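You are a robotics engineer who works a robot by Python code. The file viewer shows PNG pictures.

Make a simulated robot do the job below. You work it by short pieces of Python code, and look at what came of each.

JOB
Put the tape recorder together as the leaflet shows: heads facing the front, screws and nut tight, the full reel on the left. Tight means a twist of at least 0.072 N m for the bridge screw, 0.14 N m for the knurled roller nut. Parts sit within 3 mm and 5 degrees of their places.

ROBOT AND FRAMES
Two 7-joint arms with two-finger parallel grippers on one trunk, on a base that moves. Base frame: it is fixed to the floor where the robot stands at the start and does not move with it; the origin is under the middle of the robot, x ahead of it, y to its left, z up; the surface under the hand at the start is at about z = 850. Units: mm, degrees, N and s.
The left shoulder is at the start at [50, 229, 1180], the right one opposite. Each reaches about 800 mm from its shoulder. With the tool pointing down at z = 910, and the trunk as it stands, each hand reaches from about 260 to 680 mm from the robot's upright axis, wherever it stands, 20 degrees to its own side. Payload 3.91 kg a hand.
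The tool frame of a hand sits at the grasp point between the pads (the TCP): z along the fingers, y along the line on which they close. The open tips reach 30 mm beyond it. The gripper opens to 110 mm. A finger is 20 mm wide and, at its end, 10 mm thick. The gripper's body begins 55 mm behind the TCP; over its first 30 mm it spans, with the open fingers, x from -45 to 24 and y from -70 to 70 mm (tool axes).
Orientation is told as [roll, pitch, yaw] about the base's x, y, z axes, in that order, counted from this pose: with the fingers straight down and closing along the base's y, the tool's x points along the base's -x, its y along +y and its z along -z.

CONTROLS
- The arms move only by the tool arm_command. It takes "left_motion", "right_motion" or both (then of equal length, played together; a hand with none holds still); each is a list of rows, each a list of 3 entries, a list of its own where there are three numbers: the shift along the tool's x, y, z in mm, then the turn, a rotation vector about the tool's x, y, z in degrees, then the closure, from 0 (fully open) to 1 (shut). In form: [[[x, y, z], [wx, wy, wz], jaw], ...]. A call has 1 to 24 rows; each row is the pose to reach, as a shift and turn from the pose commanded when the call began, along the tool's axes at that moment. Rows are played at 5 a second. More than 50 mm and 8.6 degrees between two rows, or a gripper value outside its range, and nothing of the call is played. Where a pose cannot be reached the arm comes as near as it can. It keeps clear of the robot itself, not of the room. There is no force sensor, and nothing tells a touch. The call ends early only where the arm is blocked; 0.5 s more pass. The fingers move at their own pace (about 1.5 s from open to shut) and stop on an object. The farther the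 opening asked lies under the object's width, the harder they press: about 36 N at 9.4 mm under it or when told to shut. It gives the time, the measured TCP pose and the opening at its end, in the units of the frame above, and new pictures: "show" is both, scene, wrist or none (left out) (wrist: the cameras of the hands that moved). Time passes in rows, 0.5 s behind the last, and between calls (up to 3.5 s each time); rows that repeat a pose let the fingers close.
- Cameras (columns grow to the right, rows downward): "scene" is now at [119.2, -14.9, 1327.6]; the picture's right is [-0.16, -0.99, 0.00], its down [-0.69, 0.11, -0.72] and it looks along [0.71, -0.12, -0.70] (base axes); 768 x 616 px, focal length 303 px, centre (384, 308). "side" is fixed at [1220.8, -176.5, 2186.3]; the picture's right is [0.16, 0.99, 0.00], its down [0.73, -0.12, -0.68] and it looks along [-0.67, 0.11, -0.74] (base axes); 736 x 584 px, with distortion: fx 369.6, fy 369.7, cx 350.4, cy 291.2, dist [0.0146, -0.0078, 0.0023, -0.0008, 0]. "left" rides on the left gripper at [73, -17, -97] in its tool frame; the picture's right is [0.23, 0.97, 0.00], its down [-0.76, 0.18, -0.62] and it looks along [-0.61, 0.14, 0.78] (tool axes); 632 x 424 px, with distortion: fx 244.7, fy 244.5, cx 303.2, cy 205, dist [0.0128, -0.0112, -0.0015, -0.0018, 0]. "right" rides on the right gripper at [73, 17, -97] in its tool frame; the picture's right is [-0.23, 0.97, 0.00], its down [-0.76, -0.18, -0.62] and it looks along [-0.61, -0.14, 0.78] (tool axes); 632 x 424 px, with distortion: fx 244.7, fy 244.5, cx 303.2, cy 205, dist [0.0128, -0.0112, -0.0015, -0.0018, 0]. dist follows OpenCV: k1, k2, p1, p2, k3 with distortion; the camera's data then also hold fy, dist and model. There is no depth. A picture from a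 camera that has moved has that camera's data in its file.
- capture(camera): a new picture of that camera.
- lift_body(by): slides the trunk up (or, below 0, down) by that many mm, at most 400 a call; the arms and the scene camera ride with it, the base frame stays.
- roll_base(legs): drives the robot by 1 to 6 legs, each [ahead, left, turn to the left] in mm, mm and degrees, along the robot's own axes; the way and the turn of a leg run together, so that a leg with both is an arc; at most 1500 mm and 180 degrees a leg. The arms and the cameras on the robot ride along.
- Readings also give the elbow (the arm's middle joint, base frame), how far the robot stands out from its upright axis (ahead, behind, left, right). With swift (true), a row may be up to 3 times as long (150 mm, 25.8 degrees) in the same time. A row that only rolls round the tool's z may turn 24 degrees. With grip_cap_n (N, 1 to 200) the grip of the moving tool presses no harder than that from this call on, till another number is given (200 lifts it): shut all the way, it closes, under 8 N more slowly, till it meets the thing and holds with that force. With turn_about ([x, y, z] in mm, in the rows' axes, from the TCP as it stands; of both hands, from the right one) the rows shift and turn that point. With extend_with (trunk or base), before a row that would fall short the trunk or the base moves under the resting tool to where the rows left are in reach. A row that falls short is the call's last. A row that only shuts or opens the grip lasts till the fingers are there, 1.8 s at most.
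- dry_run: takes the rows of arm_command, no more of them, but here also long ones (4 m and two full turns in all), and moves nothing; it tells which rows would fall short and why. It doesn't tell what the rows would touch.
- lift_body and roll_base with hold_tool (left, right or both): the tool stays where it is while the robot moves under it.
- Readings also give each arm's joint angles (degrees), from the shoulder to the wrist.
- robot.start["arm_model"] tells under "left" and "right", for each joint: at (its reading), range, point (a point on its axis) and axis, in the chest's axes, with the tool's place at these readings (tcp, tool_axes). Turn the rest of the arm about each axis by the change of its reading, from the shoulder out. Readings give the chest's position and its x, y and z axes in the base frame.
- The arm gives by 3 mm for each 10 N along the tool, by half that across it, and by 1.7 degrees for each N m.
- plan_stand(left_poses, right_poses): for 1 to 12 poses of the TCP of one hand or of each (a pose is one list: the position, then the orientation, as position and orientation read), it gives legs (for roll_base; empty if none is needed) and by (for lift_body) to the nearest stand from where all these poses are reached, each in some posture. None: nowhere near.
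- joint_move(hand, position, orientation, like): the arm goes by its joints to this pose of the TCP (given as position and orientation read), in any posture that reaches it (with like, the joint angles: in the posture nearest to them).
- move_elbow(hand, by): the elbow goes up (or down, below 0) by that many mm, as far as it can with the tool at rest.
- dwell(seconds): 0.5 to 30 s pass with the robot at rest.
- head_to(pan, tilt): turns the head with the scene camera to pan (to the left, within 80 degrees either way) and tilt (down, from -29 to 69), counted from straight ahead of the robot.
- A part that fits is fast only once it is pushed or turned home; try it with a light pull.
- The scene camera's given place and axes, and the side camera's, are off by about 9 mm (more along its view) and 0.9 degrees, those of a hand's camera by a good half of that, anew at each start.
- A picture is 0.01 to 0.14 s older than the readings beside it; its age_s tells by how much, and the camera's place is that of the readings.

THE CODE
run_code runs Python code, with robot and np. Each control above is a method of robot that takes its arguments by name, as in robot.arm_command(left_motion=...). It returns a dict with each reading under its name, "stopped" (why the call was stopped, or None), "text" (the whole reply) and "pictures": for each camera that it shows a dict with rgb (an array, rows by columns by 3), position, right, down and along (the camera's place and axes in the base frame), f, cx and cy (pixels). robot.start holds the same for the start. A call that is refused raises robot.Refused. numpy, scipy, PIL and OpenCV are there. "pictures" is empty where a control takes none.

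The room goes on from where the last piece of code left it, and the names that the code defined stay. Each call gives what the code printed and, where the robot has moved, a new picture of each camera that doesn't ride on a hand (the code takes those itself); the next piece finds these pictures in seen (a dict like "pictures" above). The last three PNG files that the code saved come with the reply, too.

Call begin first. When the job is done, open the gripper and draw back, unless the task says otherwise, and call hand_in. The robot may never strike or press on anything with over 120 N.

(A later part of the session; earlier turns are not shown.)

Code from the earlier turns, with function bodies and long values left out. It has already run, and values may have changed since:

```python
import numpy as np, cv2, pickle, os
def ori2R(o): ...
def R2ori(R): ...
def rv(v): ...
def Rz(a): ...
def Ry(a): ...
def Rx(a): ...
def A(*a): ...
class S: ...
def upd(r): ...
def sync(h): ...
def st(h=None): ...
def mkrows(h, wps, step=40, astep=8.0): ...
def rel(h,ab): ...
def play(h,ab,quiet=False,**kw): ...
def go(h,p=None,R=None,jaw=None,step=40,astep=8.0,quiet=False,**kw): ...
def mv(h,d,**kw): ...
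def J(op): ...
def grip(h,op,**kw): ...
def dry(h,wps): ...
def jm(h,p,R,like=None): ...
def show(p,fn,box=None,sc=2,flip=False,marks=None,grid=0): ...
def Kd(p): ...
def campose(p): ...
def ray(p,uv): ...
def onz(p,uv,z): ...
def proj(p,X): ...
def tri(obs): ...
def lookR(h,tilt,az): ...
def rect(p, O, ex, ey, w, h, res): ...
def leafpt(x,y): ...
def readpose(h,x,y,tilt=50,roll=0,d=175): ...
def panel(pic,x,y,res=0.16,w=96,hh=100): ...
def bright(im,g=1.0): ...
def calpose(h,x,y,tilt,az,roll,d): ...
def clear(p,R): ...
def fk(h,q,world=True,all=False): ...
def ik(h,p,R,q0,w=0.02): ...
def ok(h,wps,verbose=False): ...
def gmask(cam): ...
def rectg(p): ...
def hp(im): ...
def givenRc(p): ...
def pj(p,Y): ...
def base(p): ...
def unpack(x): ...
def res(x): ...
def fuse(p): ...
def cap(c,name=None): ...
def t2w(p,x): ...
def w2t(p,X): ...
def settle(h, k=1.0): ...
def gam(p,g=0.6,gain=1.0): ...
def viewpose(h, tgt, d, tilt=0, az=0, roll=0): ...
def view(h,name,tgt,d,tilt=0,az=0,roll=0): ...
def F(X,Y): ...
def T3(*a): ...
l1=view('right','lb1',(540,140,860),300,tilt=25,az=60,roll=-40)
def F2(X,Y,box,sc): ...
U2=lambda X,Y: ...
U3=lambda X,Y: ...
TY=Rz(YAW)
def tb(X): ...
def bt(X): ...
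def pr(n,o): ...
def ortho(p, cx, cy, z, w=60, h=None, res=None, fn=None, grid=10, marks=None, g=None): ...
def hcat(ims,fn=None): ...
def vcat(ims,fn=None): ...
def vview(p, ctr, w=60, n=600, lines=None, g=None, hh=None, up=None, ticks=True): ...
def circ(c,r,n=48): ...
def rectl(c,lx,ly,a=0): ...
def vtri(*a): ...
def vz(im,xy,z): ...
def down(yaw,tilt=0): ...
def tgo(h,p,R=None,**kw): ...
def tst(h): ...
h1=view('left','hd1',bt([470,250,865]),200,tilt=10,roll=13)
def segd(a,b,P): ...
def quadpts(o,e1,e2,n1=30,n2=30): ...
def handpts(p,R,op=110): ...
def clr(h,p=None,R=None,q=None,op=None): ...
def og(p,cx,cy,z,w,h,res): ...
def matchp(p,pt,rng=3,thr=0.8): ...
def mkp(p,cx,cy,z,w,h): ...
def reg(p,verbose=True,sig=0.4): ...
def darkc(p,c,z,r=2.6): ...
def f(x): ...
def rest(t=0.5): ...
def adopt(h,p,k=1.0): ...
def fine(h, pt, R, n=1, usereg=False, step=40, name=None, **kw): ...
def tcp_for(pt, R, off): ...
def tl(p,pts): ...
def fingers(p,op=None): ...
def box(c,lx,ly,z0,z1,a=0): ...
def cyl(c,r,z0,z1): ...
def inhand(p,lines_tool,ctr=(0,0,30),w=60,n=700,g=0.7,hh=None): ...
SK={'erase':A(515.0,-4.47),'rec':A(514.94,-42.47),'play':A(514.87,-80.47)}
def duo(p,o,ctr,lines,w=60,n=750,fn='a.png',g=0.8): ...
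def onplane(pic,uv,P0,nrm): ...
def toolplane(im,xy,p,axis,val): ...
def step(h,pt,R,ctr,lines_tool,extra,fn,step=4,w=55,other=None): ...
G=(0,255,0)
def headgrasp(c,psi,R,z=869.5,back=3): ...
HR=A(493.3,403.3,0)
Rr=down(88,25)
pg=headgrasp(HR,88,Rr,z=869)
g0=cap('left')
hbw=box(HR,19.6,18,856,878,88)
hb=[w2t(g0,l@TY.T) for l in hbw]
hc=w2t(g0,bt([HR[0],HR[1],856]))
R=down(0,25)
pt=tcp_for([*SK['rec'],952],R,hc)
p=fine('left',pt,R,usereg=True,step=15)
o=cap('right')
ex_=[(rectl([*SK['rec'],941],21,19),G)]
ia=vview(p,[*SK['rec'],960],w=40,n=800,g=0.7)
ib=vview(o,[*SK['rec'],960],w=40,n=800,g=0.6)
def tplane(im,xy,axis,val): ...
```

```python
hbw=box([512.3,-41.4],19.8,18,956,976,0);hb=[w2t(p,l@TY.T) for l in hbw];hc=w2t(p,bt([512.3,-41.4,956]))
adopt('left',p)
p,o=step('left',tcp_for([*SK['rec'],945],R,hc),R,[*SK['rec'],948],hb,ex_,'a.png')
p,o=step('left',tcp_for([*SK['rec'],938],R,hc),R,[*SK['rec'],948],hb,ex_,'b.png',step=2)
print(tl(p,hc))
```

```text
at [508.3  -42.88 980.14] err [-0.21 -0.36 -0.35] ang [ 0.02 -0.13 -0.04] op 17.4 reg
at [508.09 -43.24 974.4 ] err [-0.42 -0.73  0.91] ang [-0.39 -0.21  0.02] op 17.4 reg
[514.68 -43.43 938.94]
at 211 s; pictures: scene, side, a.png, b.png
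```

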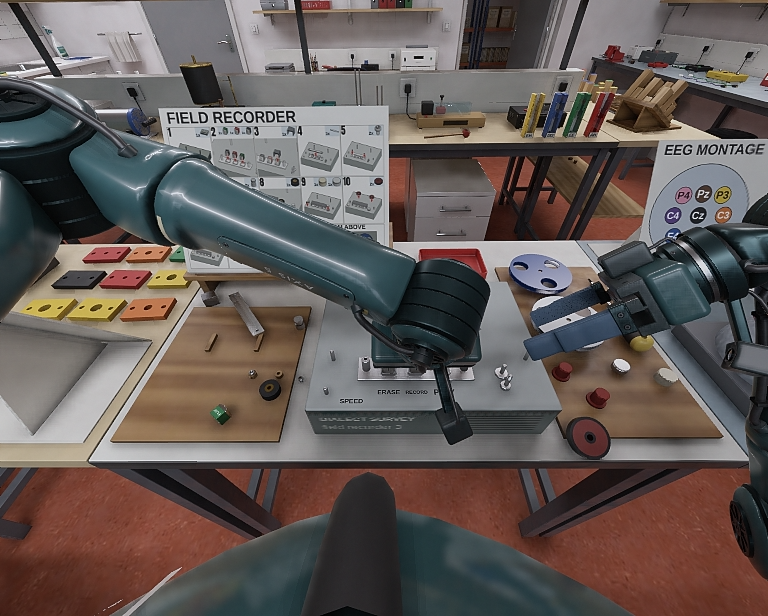

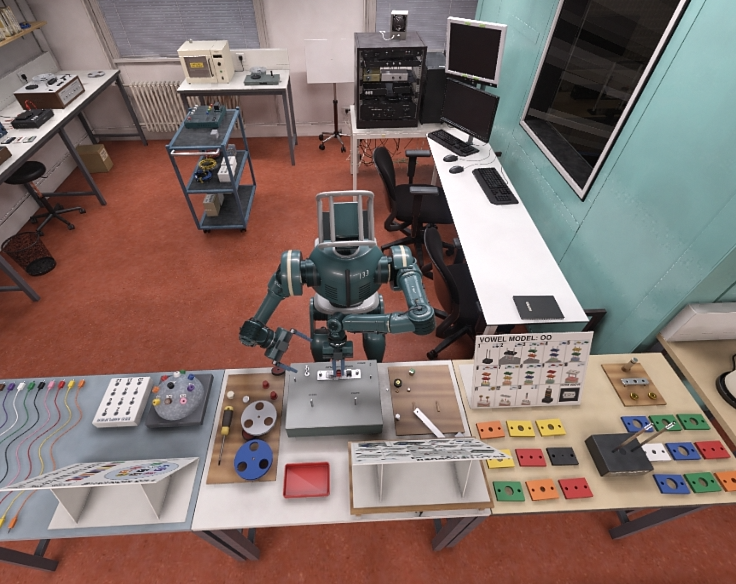

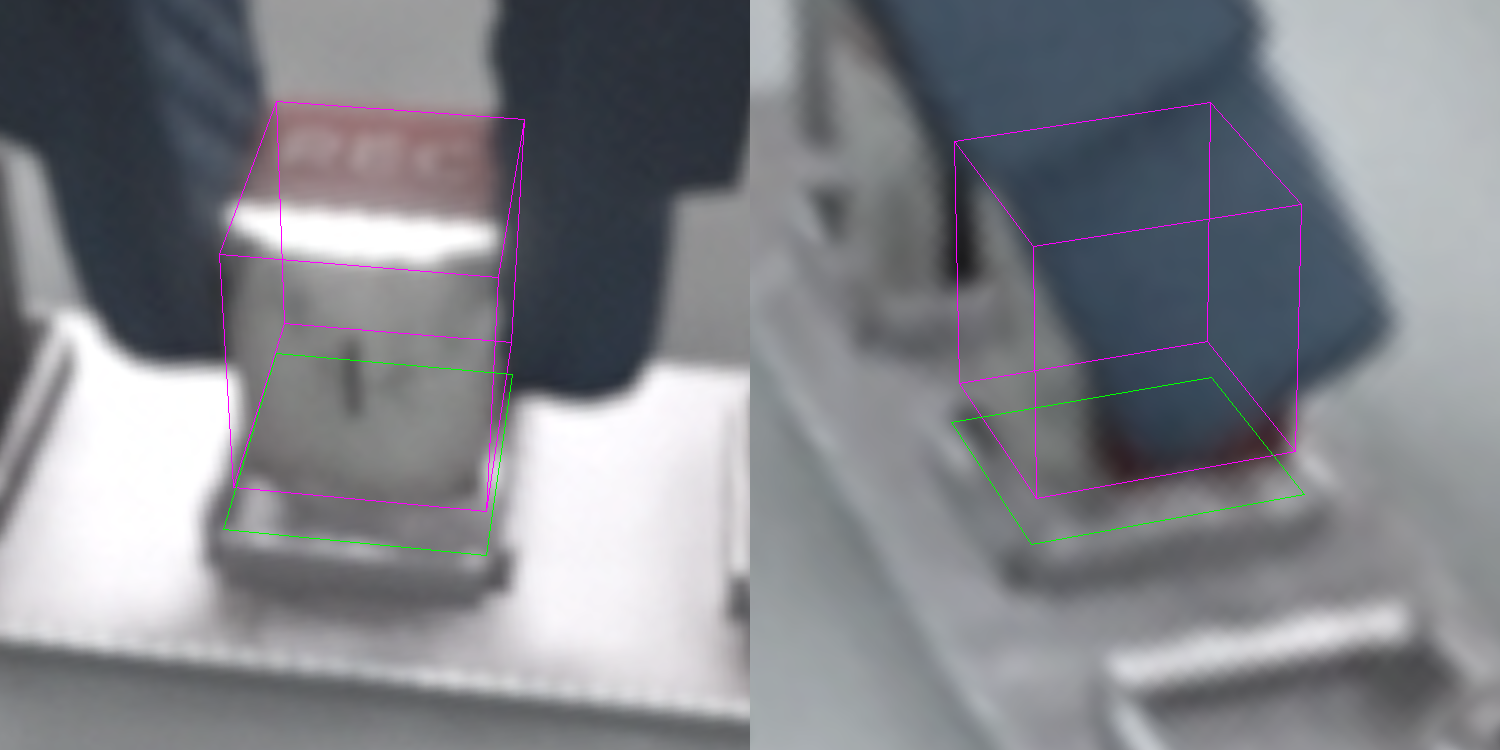

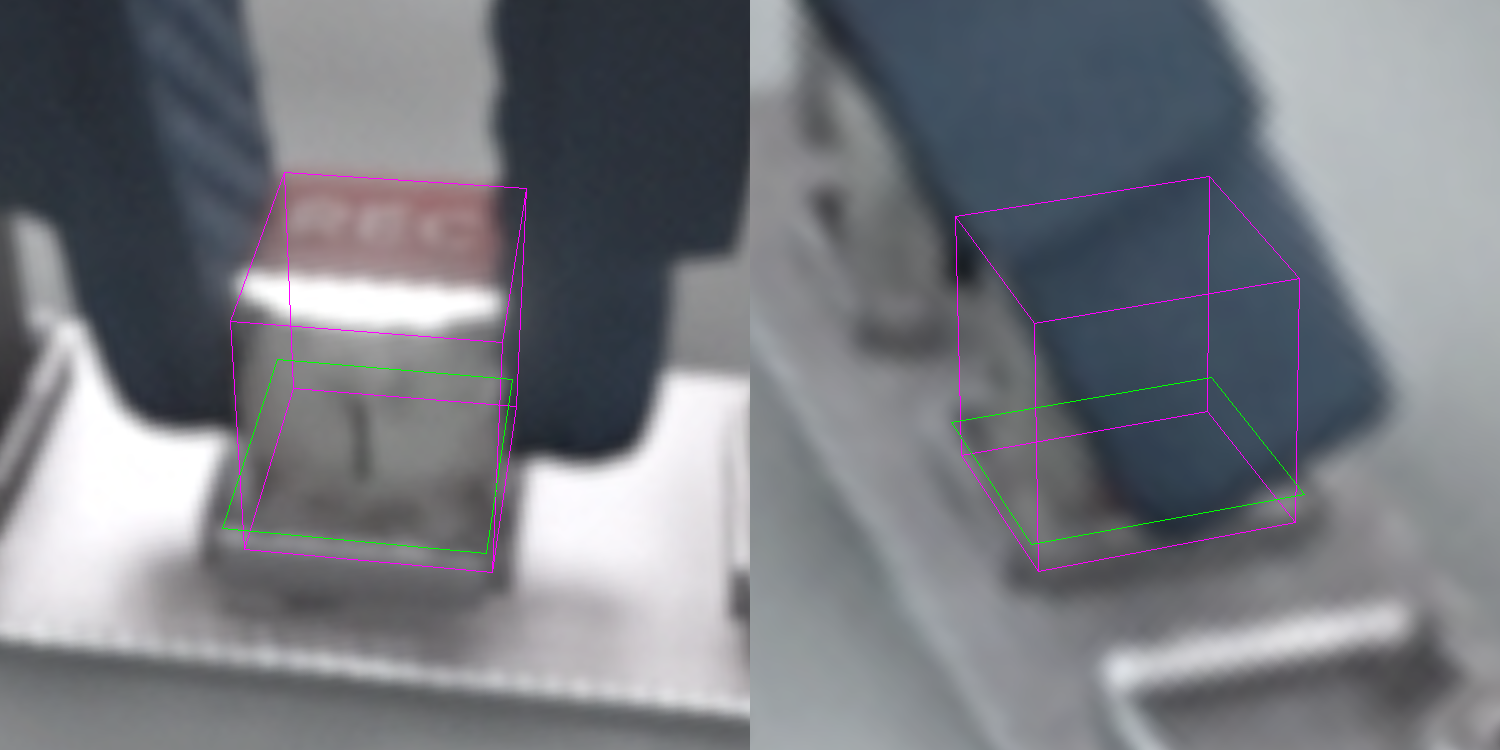

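```python
mv('left',[0,0,0.6],quiet=True);grip('left',25,quiet=True)
mv('left',[0,0,35],step=12,quiet=True);rest()
p=cap('left');reg(p);o=cap('right');reg(o)
duo(p,o,[*SK['rec'],948],box(SK['rec'],19.8,18,938.5,958.5),w=55,fn='b.png')
po,Ro=viewpose('right',bt([515,-80,945]),290,tilt=66,az=75,roll=-75)
print(tb(po),tb(handpts(po,Ro))[:,2].min(),tb(handpts(po,Ro))[:,1].max())
if ok('right',[(po,Ro)]): go('right',po,Ro,quiet=True)
tst('right')
r=upd(robot.move_elbow(hand='right',by=200));tst('right')
HG=A(480.0,248.7,0);Rg=down(142.8)
tgo('left',[490,130,1030],down(70),quiet=True,jaw=J(32))
tgo('left',[HG[0],HG[1],980],Rg,quiet=True)
p=fine('left',[HG[0],HG[1],918],Rg,step=20);tst('left');print(clr('left'))
hcat([ortho(q,HG[0],HG[1],880,w=42,res=0.08,grid=5,marks=[rectl(HG,19.8,18,142.8)],g=0.7) for q in(p,l1,h1)],'a.png')
```

```text
reg ['ERASE', 'RECORD', 'PLAY', 'SPEED', 'TAKEUP'] shift [1.09 0.33 0.07] px 0.14
reg ['RECORD', 'PLAY', 'SUPPLY', 'TAKEUP'] shift [ 0.17  0.63 -0.4 ] px 0.13
[ 466.44 -210.56 1059.94] 993.4030980102614 -143.73357510973352
right table p [ 466.5  -209.46 1060.3 ] aim [ 466.44 -210.56 1059.94] yaw 4.0 rp [ 45.5 -20.5] op 110.2 q [  11   44   16  136  -81   98 -142] elb [ 258. -445.  958.]
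right table p [ 466.57 -209.25 1060.1 ] aim [ 466.44 -210.56 1059.94] yaw 4.2 rp [ 45.5 -20.5] op 110.2 q [ -41   85   45  136  -60   55 -158] elb [ 197. -537. 1152.]
 fine err [-1.22 -1.37 -1.79] [ 0.   -0.1   0.05] 
 fine err [0.83 0.94 0.07] [-0.02 -0.11  0.09] 
left table p [481.49 249.47 918.2 ] aim [480.  248.7 918. ] yaw 142.8 rp [-0.1  0.1] op 32.2 q [  94   64 -109  129  -99   77   27] elb [ 335.  505. 1177.]
{'vowel': (48, 122)}
at 225 s; pictures: scene, side, b.png, a.png
```

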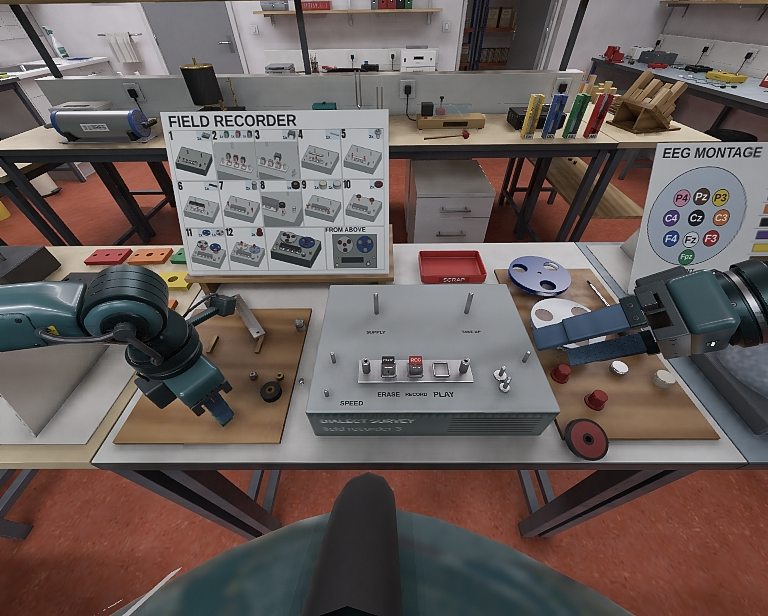

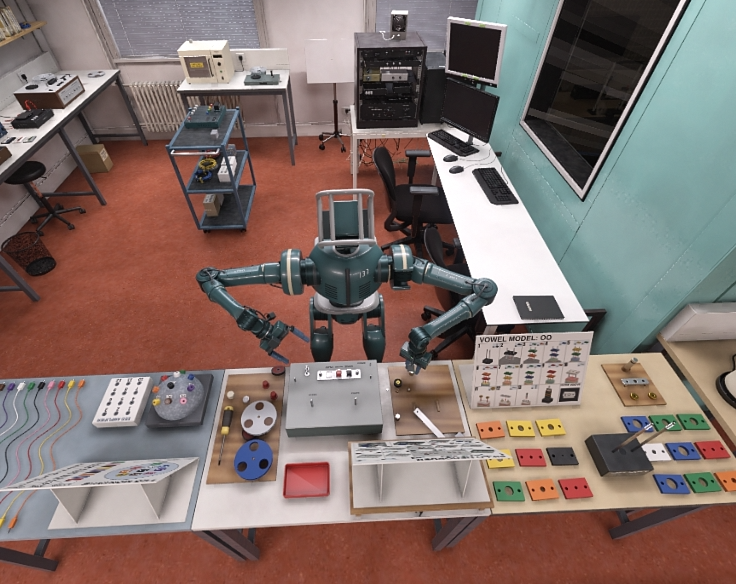

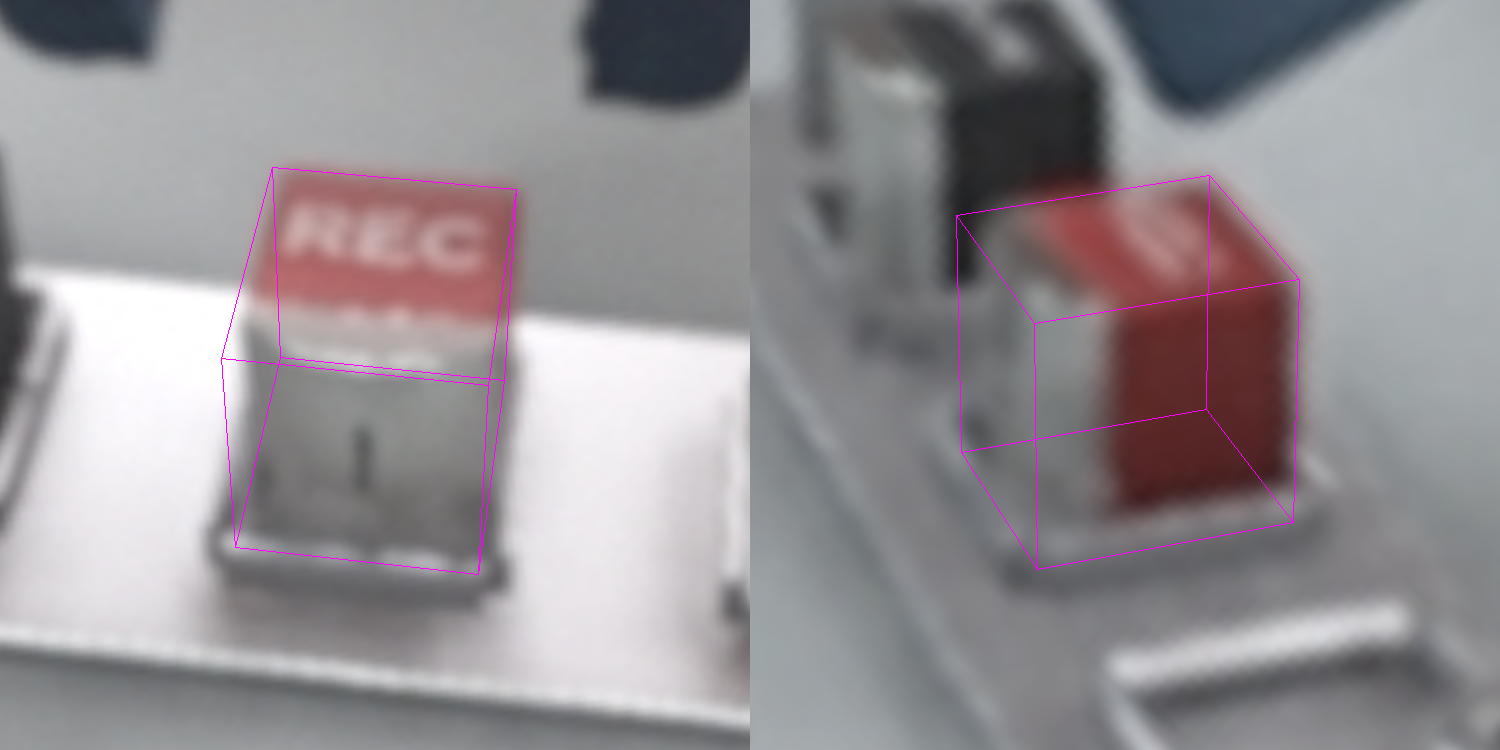

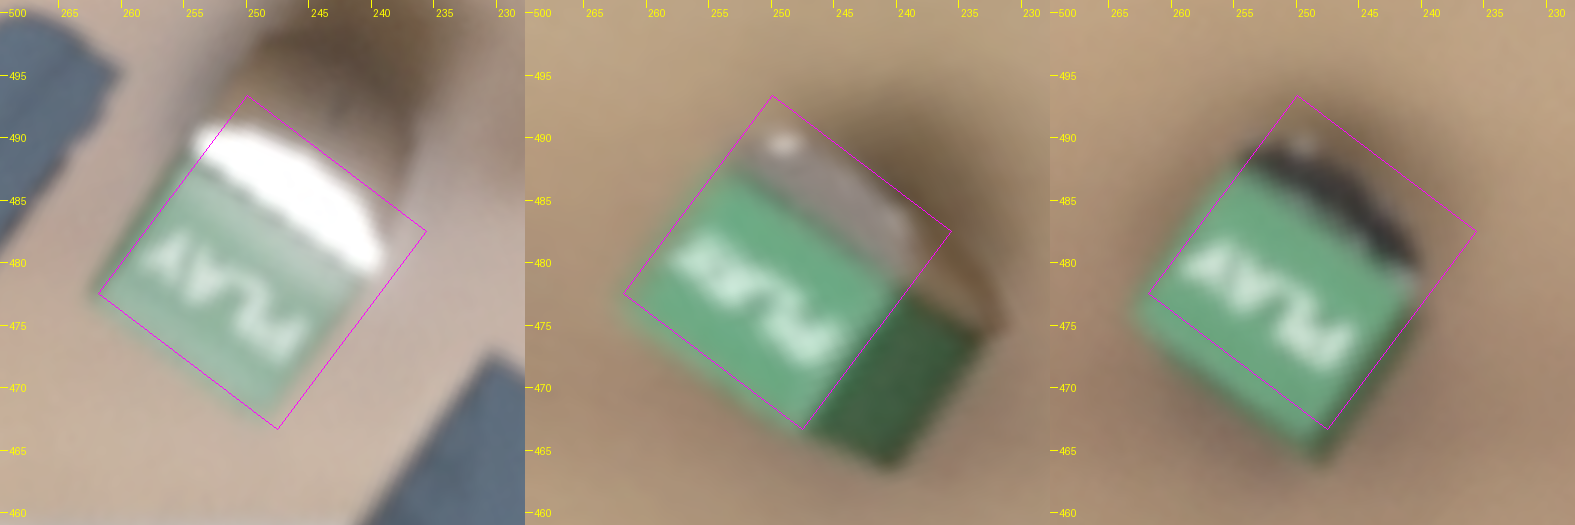

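```python
adopt('left',p,0.5)
HG=A(479.4,249.6,0);Rg=down(145)
tgo('left',[HG[0],HG[1],898],Rg,step=8,quiet=True)
grip('left',0,grip_cap_n=20,quiet=True);rest();g0=cap('left');tst('left')
hb=box([0,0],19.8,18,18.5,38.5);hc=A(0,0,38.5)
tgo('left',[HG[0],HG[1],1030],Rg,step=25,quiet=True)
R=down(0)
tgo('left',[490,130,1030],down(70),quiet=True)
tgo('left',[*SK['play'],1030],R,quiet=True)
p=fine('left',[*SK['play'],992],R,usereg=True,step=15);tst('left')
o=cap('right');reg(o)
ex_=[(rectl([*SK['play'],942],21,19),G)]
im=duo(p,o,[*SK['play'],955],[tl(p,l) for l in hb]+ex_,w=50)
```

```text
left table p [478.33 248.97 898.5 ] aim [479.4 249.6 898. ] yaw 145.2 rp [0.4 0. ] op 17.6 q [  91   64 -110  128 -101   75   30] elb [ 338.  504. 1170.]
 fine err [0.18 0.11 1.34] [-0.15  0.45  0.14] reg
 fine err [-0.08  0.17  0.28] [-0.25 -0.06  0.12] reg
left table p [513.85 -80.77 993.1 ] aim [514.87 -80.47 992.  ] yaw 0.2 rp [-0.2 -0.1] op 17.6 q [ 95   1 -93  92 -85  86 -89] elb [ 497.  222. 1198.]
reg ['RECORD', 'PLAY', 'TAKEUP'] shift [0.33 0.08 0.05] px 0.1
at 236 s; pictures: scene, side, a.png
```

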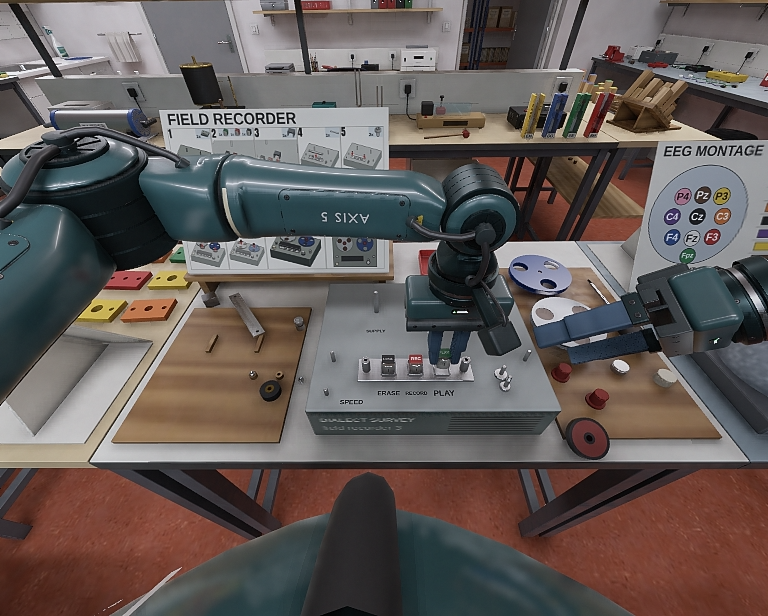

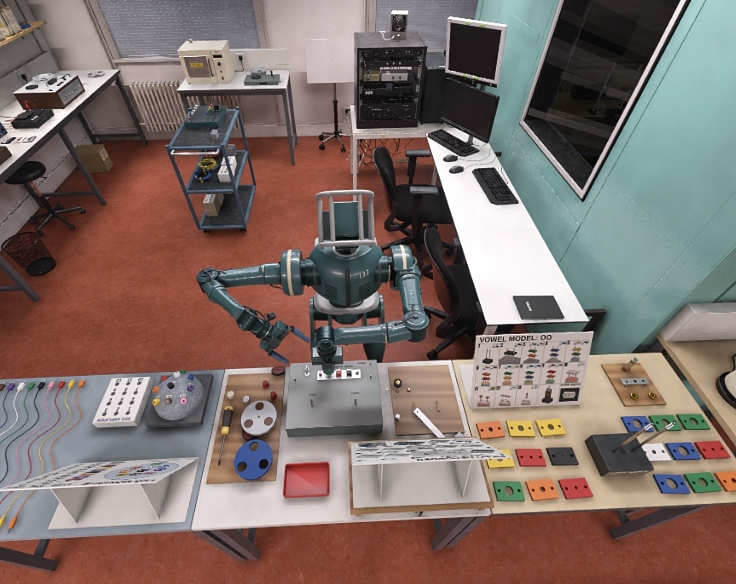

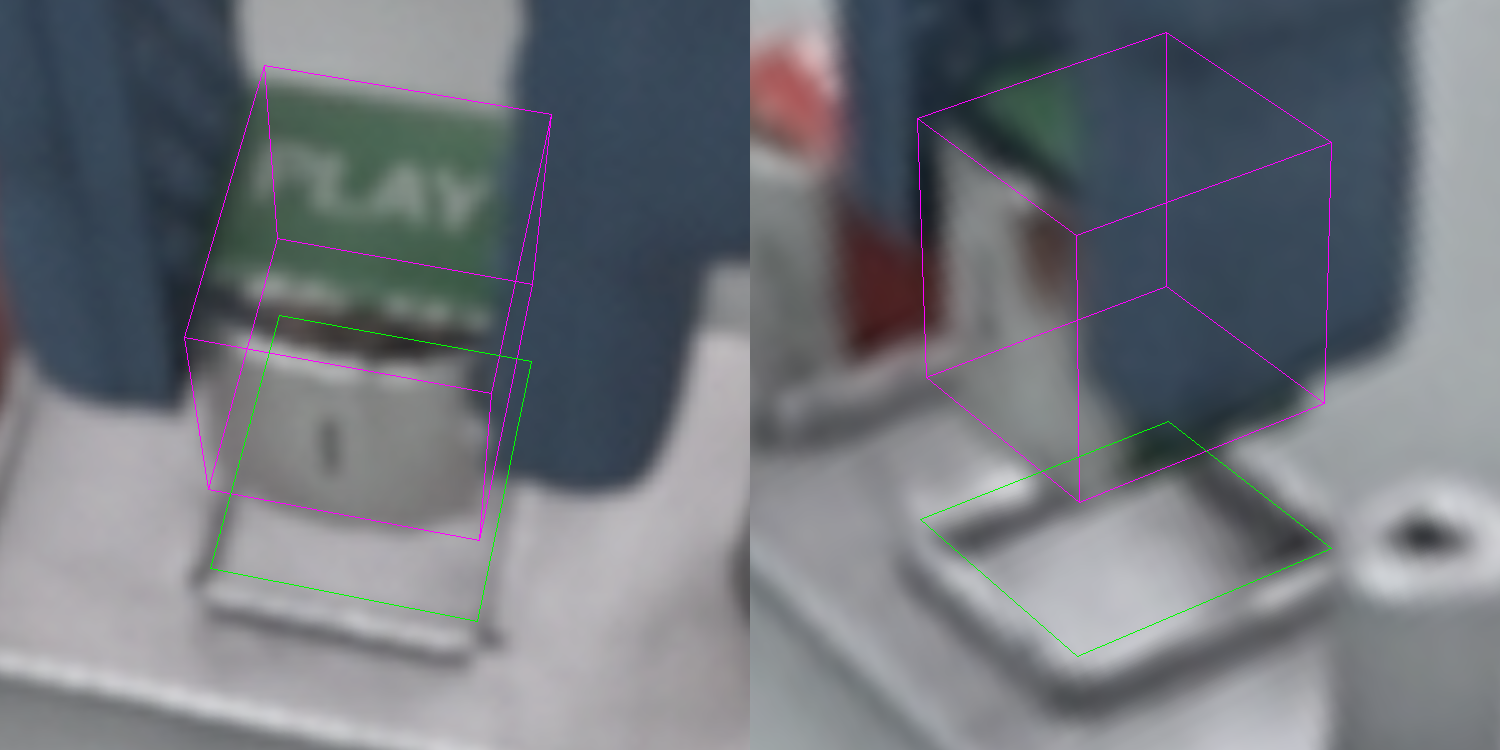

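```python
adopt('left',p)
hb=box([1.0,0.4],19.8,18,18.5,38.5);hc=A(1.0,0.4,38.5)
p,o=step('left',tcp_for([*SK['play'],937.5],R,hc),R,[*SK['play'],948],hb,ex_,'a.png',step=2.5)
print(tl(p,hc))
if tl(p,hc)[2]<939.6:
    mv('left',[0,0,0.8],quiet=True);grip('left',24,quiet=True)
    mv('left',[0,0,45],step=12,quiet=True);rest()
    p=cap('left');reg(p);o=cap('right');reg(o)
    duo(p,o,[*SK['rec'],948],sum([box(SK[k],19.8,18,938.5,958.5) for k in SK],[]),w=125,fn='b.png')
```

```text
at [515.84 -81.16 977.08] err [-0.03 -0.29  1.08] ang [ 0.2  -0.14 -0.41] op 17.6 reg
[514.92 -80.61 938.58]
reg ['ERASE', 'RECORD', 'PLAY', 'SPEED', 'TAKEUP'] shift [ 1.56  0.24 -0.8 ] px 0.09
reg ['RECORD', 'PLAY', 'TAKEUP'] shift [0.29 0.09 0.06] px 0.1
at 241 s; pictures: scene, side, a.png, b.png
```

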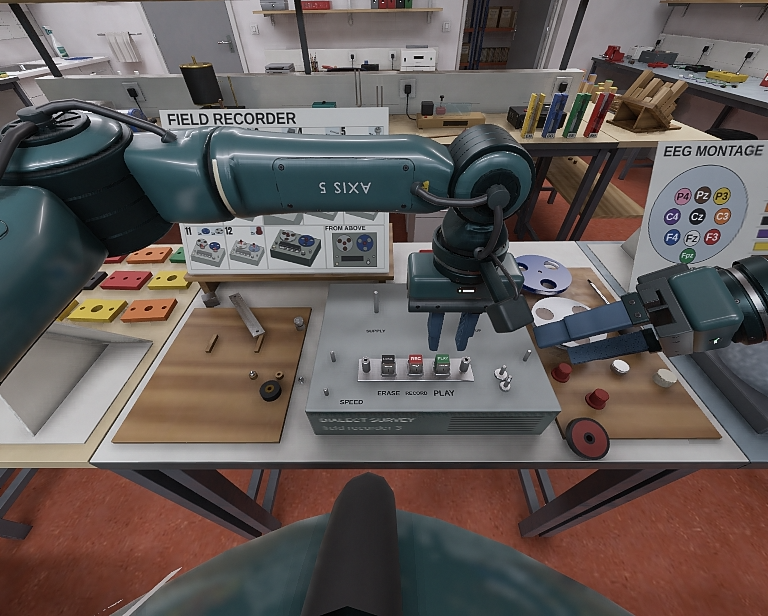

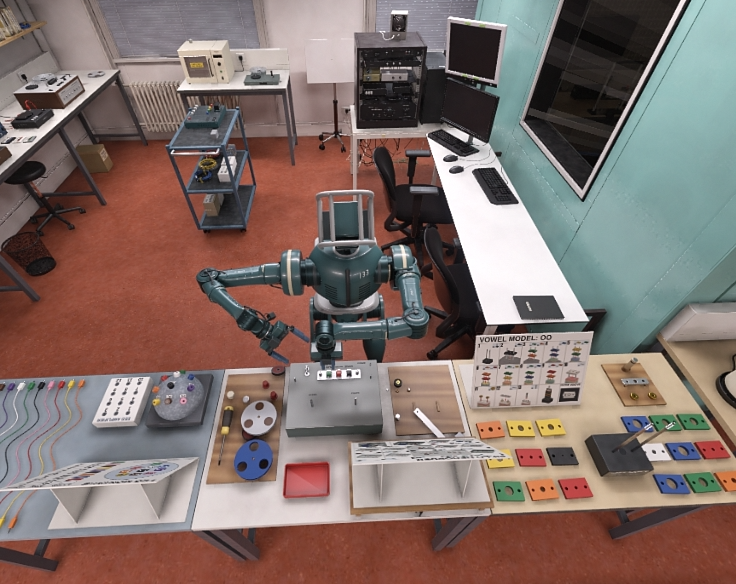

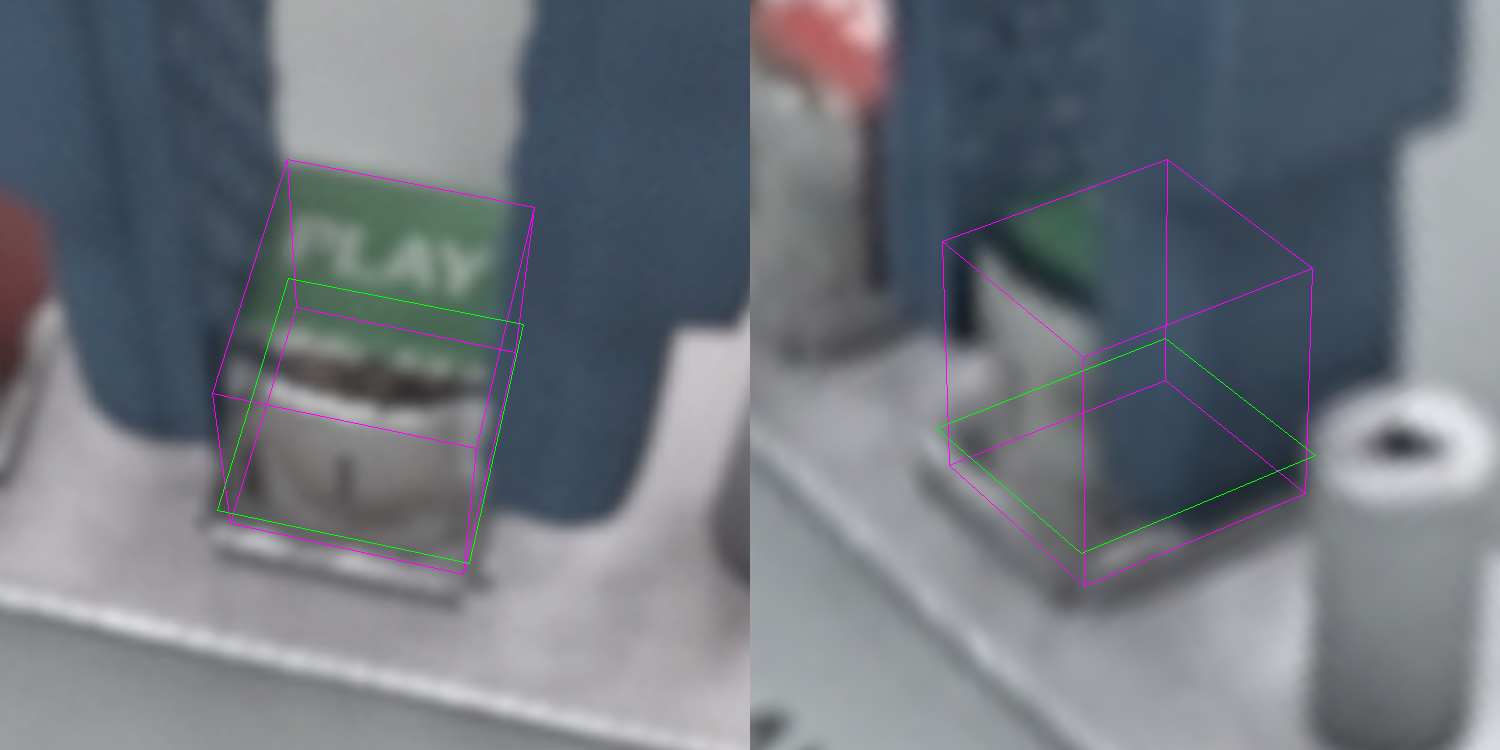

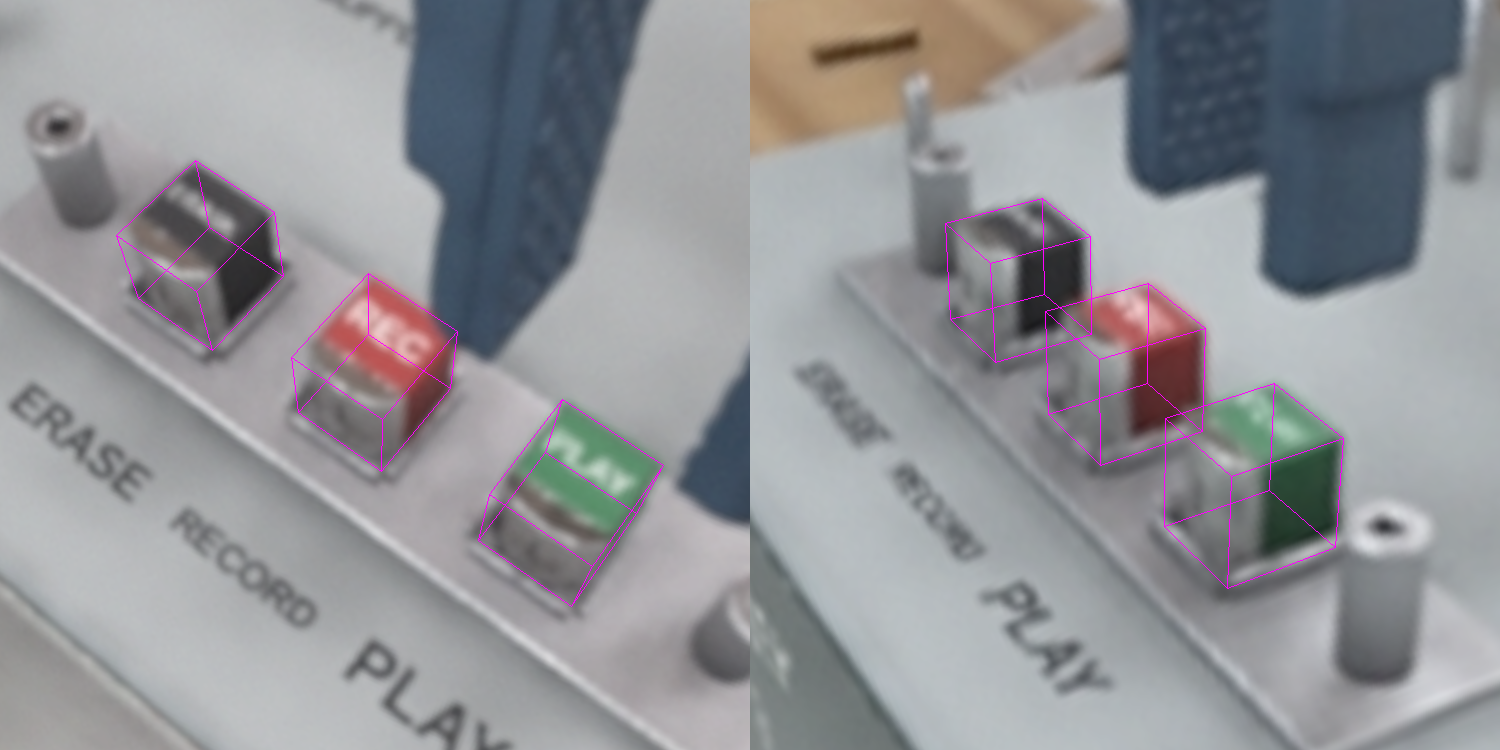

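```python
tgo('left',[560,200,1050],down(0),quiet=True,jaw=0)
SH=A(745,385,860)
for nm,kw in (('sh1',dict(d=210,tilt=25,az=0,roll=13)),('sh2',dict(d=190,tilt=50,az=20,roll=13)),('sh3',dict(d=200,tilt=45,az=70,roll=13))):
    p,R=viewpose('left',bt(SH),**kw);c=clr('left',p,R,op=110);print(tb(p),tb(handpts(p,R))[:,2].min(),c)
    if min([min(v) for v in c.values()]+[99])>=18: view('left',nm,bt(SH),**kw);print(clr('left'))
hcat([vview(S.pics[k],SH,w=90,n=530,g=0.6) for k in('sh1','sh2','sh3') if k in S.pics],'a.png')
hcat([vview(S.pics[k],SH,w=90,n=530,g=0.6) for k in('lb2','under2','sv1')],'b.png')
```

```text
[740.76 386.77 967.18] 936.0791421989213 {'vowel': (5, 97), 'leaflet': (60, 20)}
[712.05 376.29 942.41] 911.8081437920165 {'vowel': (-21, 74), 'leaflet': (97, 11)}
[731.22 354.22 952.16] 920.9792703815175 {'vowel': (13, 95), 'leaflet': (57, 14)}
Traceback (most recent call last):
  File "code56", line 7, in <module>
    hcat([vview(S.pics[k],SH,w=90,n=530,g=0.6) for k in('sh1','sh2','sh3') if k in S.pics],'a.png')
    ~~~~^^^^^^^^^^^^^^^^^^^^^^^^^^^^^^^^^^^^^^^^^^^^^^^^^^^^^^^^^^^^^^^^^^^^^^^^^^^^^^^^^^^^^^^^^^^
ValueError: max() iterable argument is empty
at 243 s; pictures: scene, side
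```

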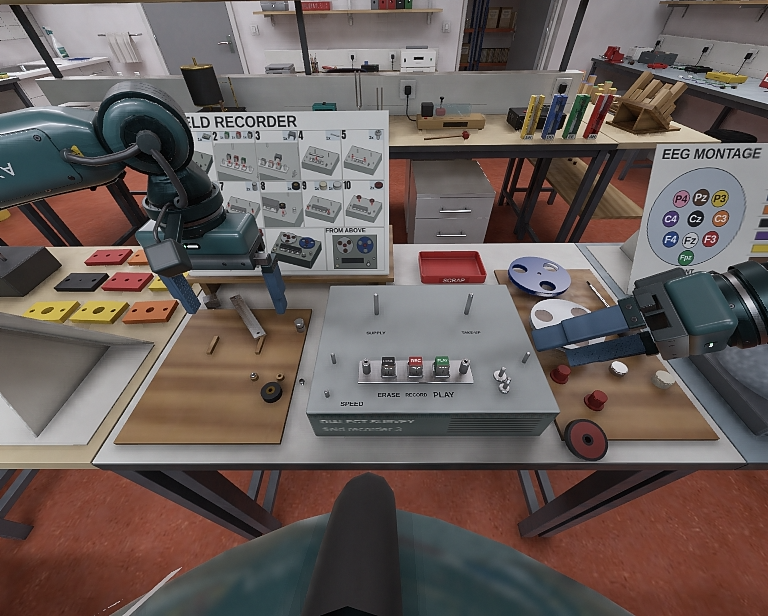

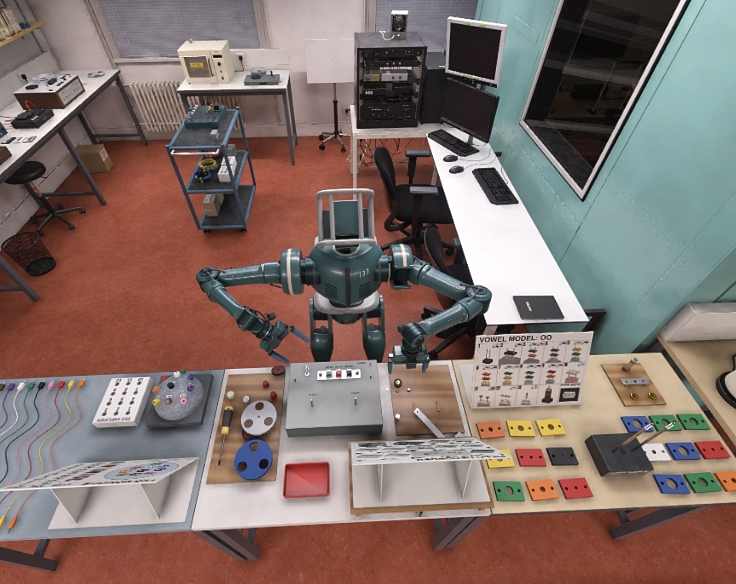

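```python
IS=[vview(S.pics[k],SH,w=70,n=530,g=0.6) for k in('lb2','under2','sv1','sv2','under1','dk2')]
vcat([hcat(IS[:3]),hcat(IS[3:])],'b.png')
for k in('lb2','under2','sv1','sv2','under1','dk2'): print(k,tb(campose(S.pics[k])[0]))
def clr_if(h,p,R,dch,q=None,op=None):
    old=S.last;S.last=dict(old);S.last['chest position']=(np.array(old['chest position'])+bt(dch)).tolist()
    try:
        qq,e=ik(h,p,R,S.q[h] if q is None else q);c=clr(h,p,R,qq,op);el=tb(fk(h,qq,all=True)[2][3]).round()
    finally: S.last=old
    return c,round(e,1),el,np.round(qq).astype(int)
for kw in (dict(d=230,tilt=25,az=0,roll=13),dict(d=220,tilt=45,az=70,roll=13)):
    p,R=viewpose('left',bt(SH),**kw)
    for dch in([0,0,0],[0,0,95],[0,-100,95],[0,-100,0]): print(dch,clr_if('left',p,R,dch,op=110))
```

```text
lb2 [ 541.82  161.97 1098.18]
under2 [576.32 288.99 915.37]
sv1 [ 551.28  251.95 1122.83]
sv2 [ 520.24  252.94 1001.51]
under1 [522.5  278.89 921.03]
dk2 [ 389.7   -46.09 1065.64]
[0, 0, 0] ({'vowel': (13, 99), 'leaflet': (76, 36)}, np.float64(0.0), array([ 412.,  447., 1181.]), array([  91,   47,  -93,   63,  -90,   81, -164]))
[0, 0, 95] ({'vowel': (56, 99), 'leaflet': (76, 36)}, np.float64(0.0), array([ 417.,  439., 1237.]), array([  82,   45,  -95,   60,  -91,   70, -165]))
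[0, -100, 95] ({'vowel': (85, 94), 'leaflet': (90, 43)}, np.float64(28.8), array([ 395.,  362., 1243.]), array([  83,   51,  -98,   55,  -90,   67, -172]))
[0, -100, 0] ({'vowel': (53, 93), 'leaflet': (88, 42)}, np.float64(26.6), array([ 389.,  369., 1183.]), array([  92,   53,  -95,   58,  -90,   78, -172]))
[0, 0, 0] ({'vowel': (18, 106), 'leaflet': (67, 7)}, np.float64(0.0), array([ 443.,  410., 1181.]), array([  92,   38, -101,   74, -113,   89,  -73]))
[0, 0, 95] ({'vowel': (64, 106), 'leaflet': (67, 7)}, np.float64(0.0), array([ 449.,  396., 1230.]), array([  82,   35, -103,   68, -117,   80,  -70]))
[0, -100, 95] ({'leaflet': (67, 7)}, np.float64(0.0), array([ 423.,  331., 1233.]), array([  82,   43, -103,   63, -116,   73,  -81]))
[0, -100, 0] ({'vowel': (73, 106), 'leaflet': (67, 7)}, np.float64(0.0), array([ 413.,  346., 1179.]), array([  92,   46, -101,   69, -113,   83,  -85]))
at 243 s; pictures: b.png
```

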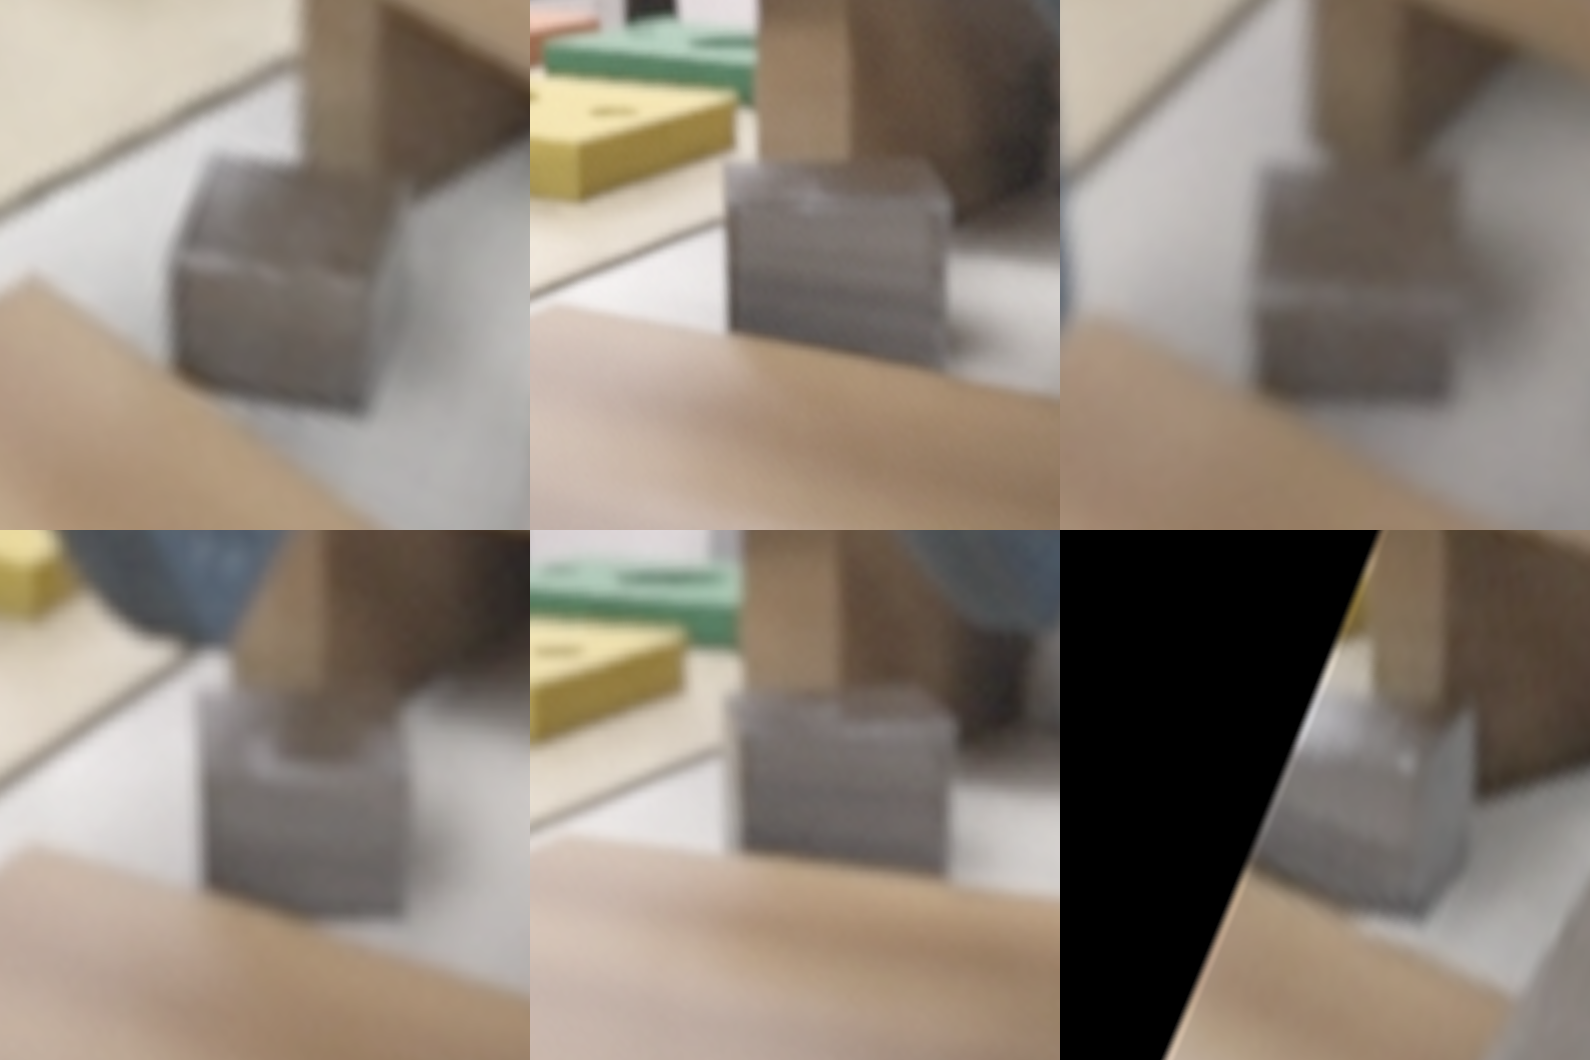

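```python
r=upd(robot.lift_body(by=95));print(r['trunk travel left (down, up)'],r['chest position']);sync('left');sync('right')
tp=bt([470,-290,1170]);tR=down(-10)
q,e=ik('right',tp,tR,[105,55,-90,105,-75,100,-120]);print(q,e)
jm('right',tp,tR,like=q);tst('right')
rest();settle('left');settle('right')
def tview(h,nm,tgt,lim=18,**kw):
    p,R=viewpose(h,bt(tgt),**kw);c=clr(h,p,R);zmin=tb(handpts(p,R,S.op[h]))[:,2].min();print(nm,tb(p),round(zmin),c)
    if min([min(v) for v in c.values()]+[99])>=lim:
        v=view(h,nm,bt(tgt),**kw);print('  now',clr(h));return v
tview('left','sh1',SH,d=235,tilt=25,az=10,roll=13)
tview('left','sh3',SH,d=240,tilt=48,az=80,roll=13)
hcat([vview(S.pics[k],SH,w=70,n=750,g=0.6) for k in('sh1','sh3') if k in S.pics],'a.png')
```

```text
[-489.0, 14.0] [139.2, -16.1, 1266.8]
[ 107.24   75.5   -88.48  128.92  -75.01  101.31 -114.37] 0.003930224394141735
right p [ 430.1 -344.8 1169.9] o [  0.3   0.  -17.1] op 110.2 q [ 104   75  -85  129  -75  102 -114] cmd-p [ 0.15 -1.44  0.1 ]
right table p [ 469.67 -288.59 1169.9 ] aim [ 470. -290. 1170.] yaw -10.0 rp [0.3 0. ] op 110.2 q [ 104   75  -85  129  -75  102 -114] elb [ 289. -518. 1292.]
sh1 [730.58 382.58 989.85] 959 {'vowel': (59, 104), 'leaflet': (80, 31)}
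sh1 [771.  288.4 986.9] [  82.   45.  -94.   61.  -94.   72. -154.] elbow [467.9, 382.4, 1233.2] err [1.52 0.27 2.95]
  now {'vowel': (57, 103), 'leaflet': (79, 31)}
sh3 [733.42 318.11 977.18] 946 {'vowel': (73, 132), 'leaflet': (60, 7)}
at 253 s; pictures: scene, side, a.png
```

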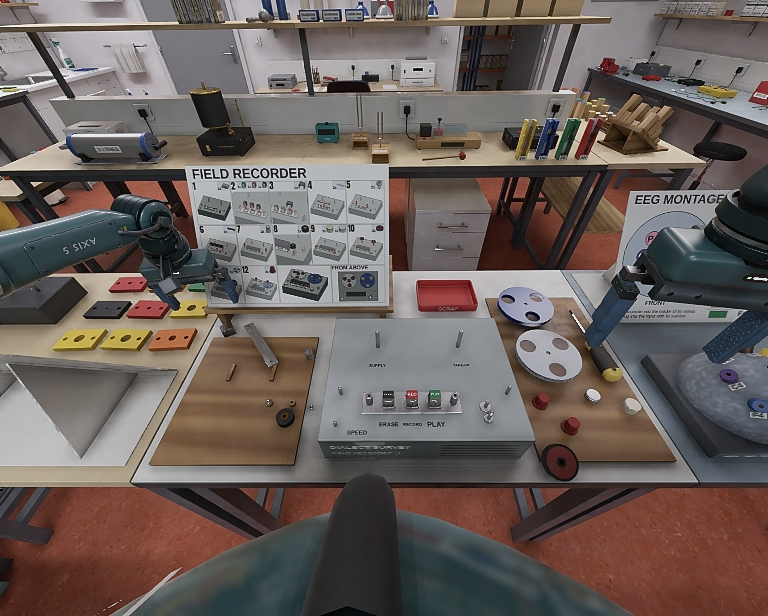

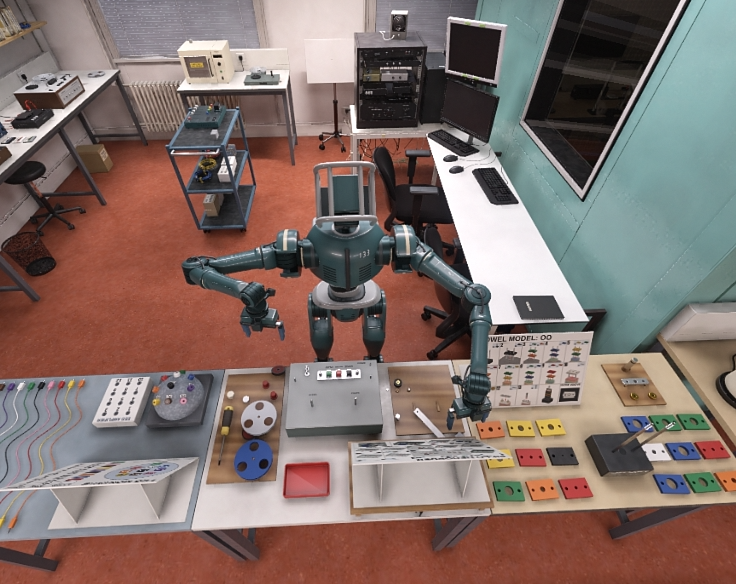

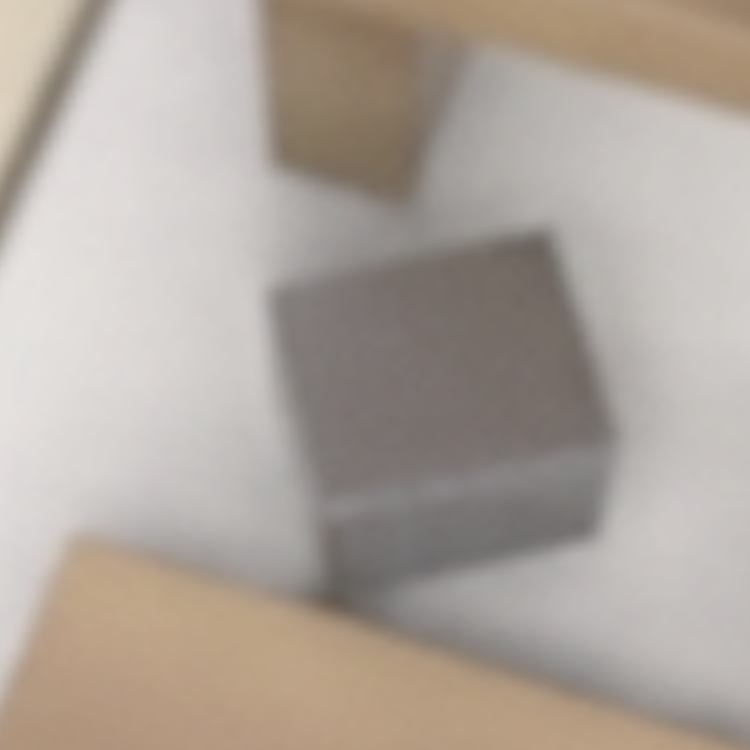

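```python
s1=vview(S.pics['sh1'],SH,w=70,n=750,g=0.6)
print('near-left top',vtri((s1,(325,505)),(IS[0],(172,258)),(IS[1],(197,192)),(IS[2],(195,290))))
print('near-right top',vtri((s1,(618,437)),(IS[0],(372,285)),(IS[1],(420,205)),(IS[2],(400,293))))
print('far-right top',vtri((s1,(552,229)),(IS[0],(410,180)),(IS[1],(395,158))))
print('far-left top',vtri((s1,(270,290)),(IS[0],(210,155)),(IS[2],(198,163))))
print('near-right bottom',vtri((s1,(597,537)),(IS[0],(367,413)),(IS[2],(390,402))))
print('board corner',vtri((s1,(78,536)),(IS[0],(33,272)),(IS[1],(25,305)),(IS[2],(28,315))))
print('leg foot inner',vz(s1,(408,203),850),'outer',vz(s1,(272,163),850),'shelf lower edge',vz(s1,(600,75),898))
```

```text
near-left top (array([726.28, 382.84, 873.42]), array([0.3 , 1.12, 0.86, 0.39]))
near-right top (array([741.29, 361.57, 872.15]), array([0.58, 0.36, 0.42, 0.7 ]))
far-right top (array([758.45, 372.61, 873.42]), array([0.5 , 0.67, 0.21]))
far-left top (array([743.91, 394.58, 873.82]), array([0.26, 0.39, 0.63]))
near-right bottom (array([739.73, 361.06, 852.73]), array([0.59, 0.82, 0.69]))
board corner (array([721.98, 406.34, 857.81]), array([0.57, 0.87, 0.56, 0.42]))
leg foot inner [768.73 389.59 850.  ] outer [768.66 404.18 850.  ] shelf lower edge [759.41 370.63 898.  ]
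at 253 s; pictures: none, as the robot has not moved
```

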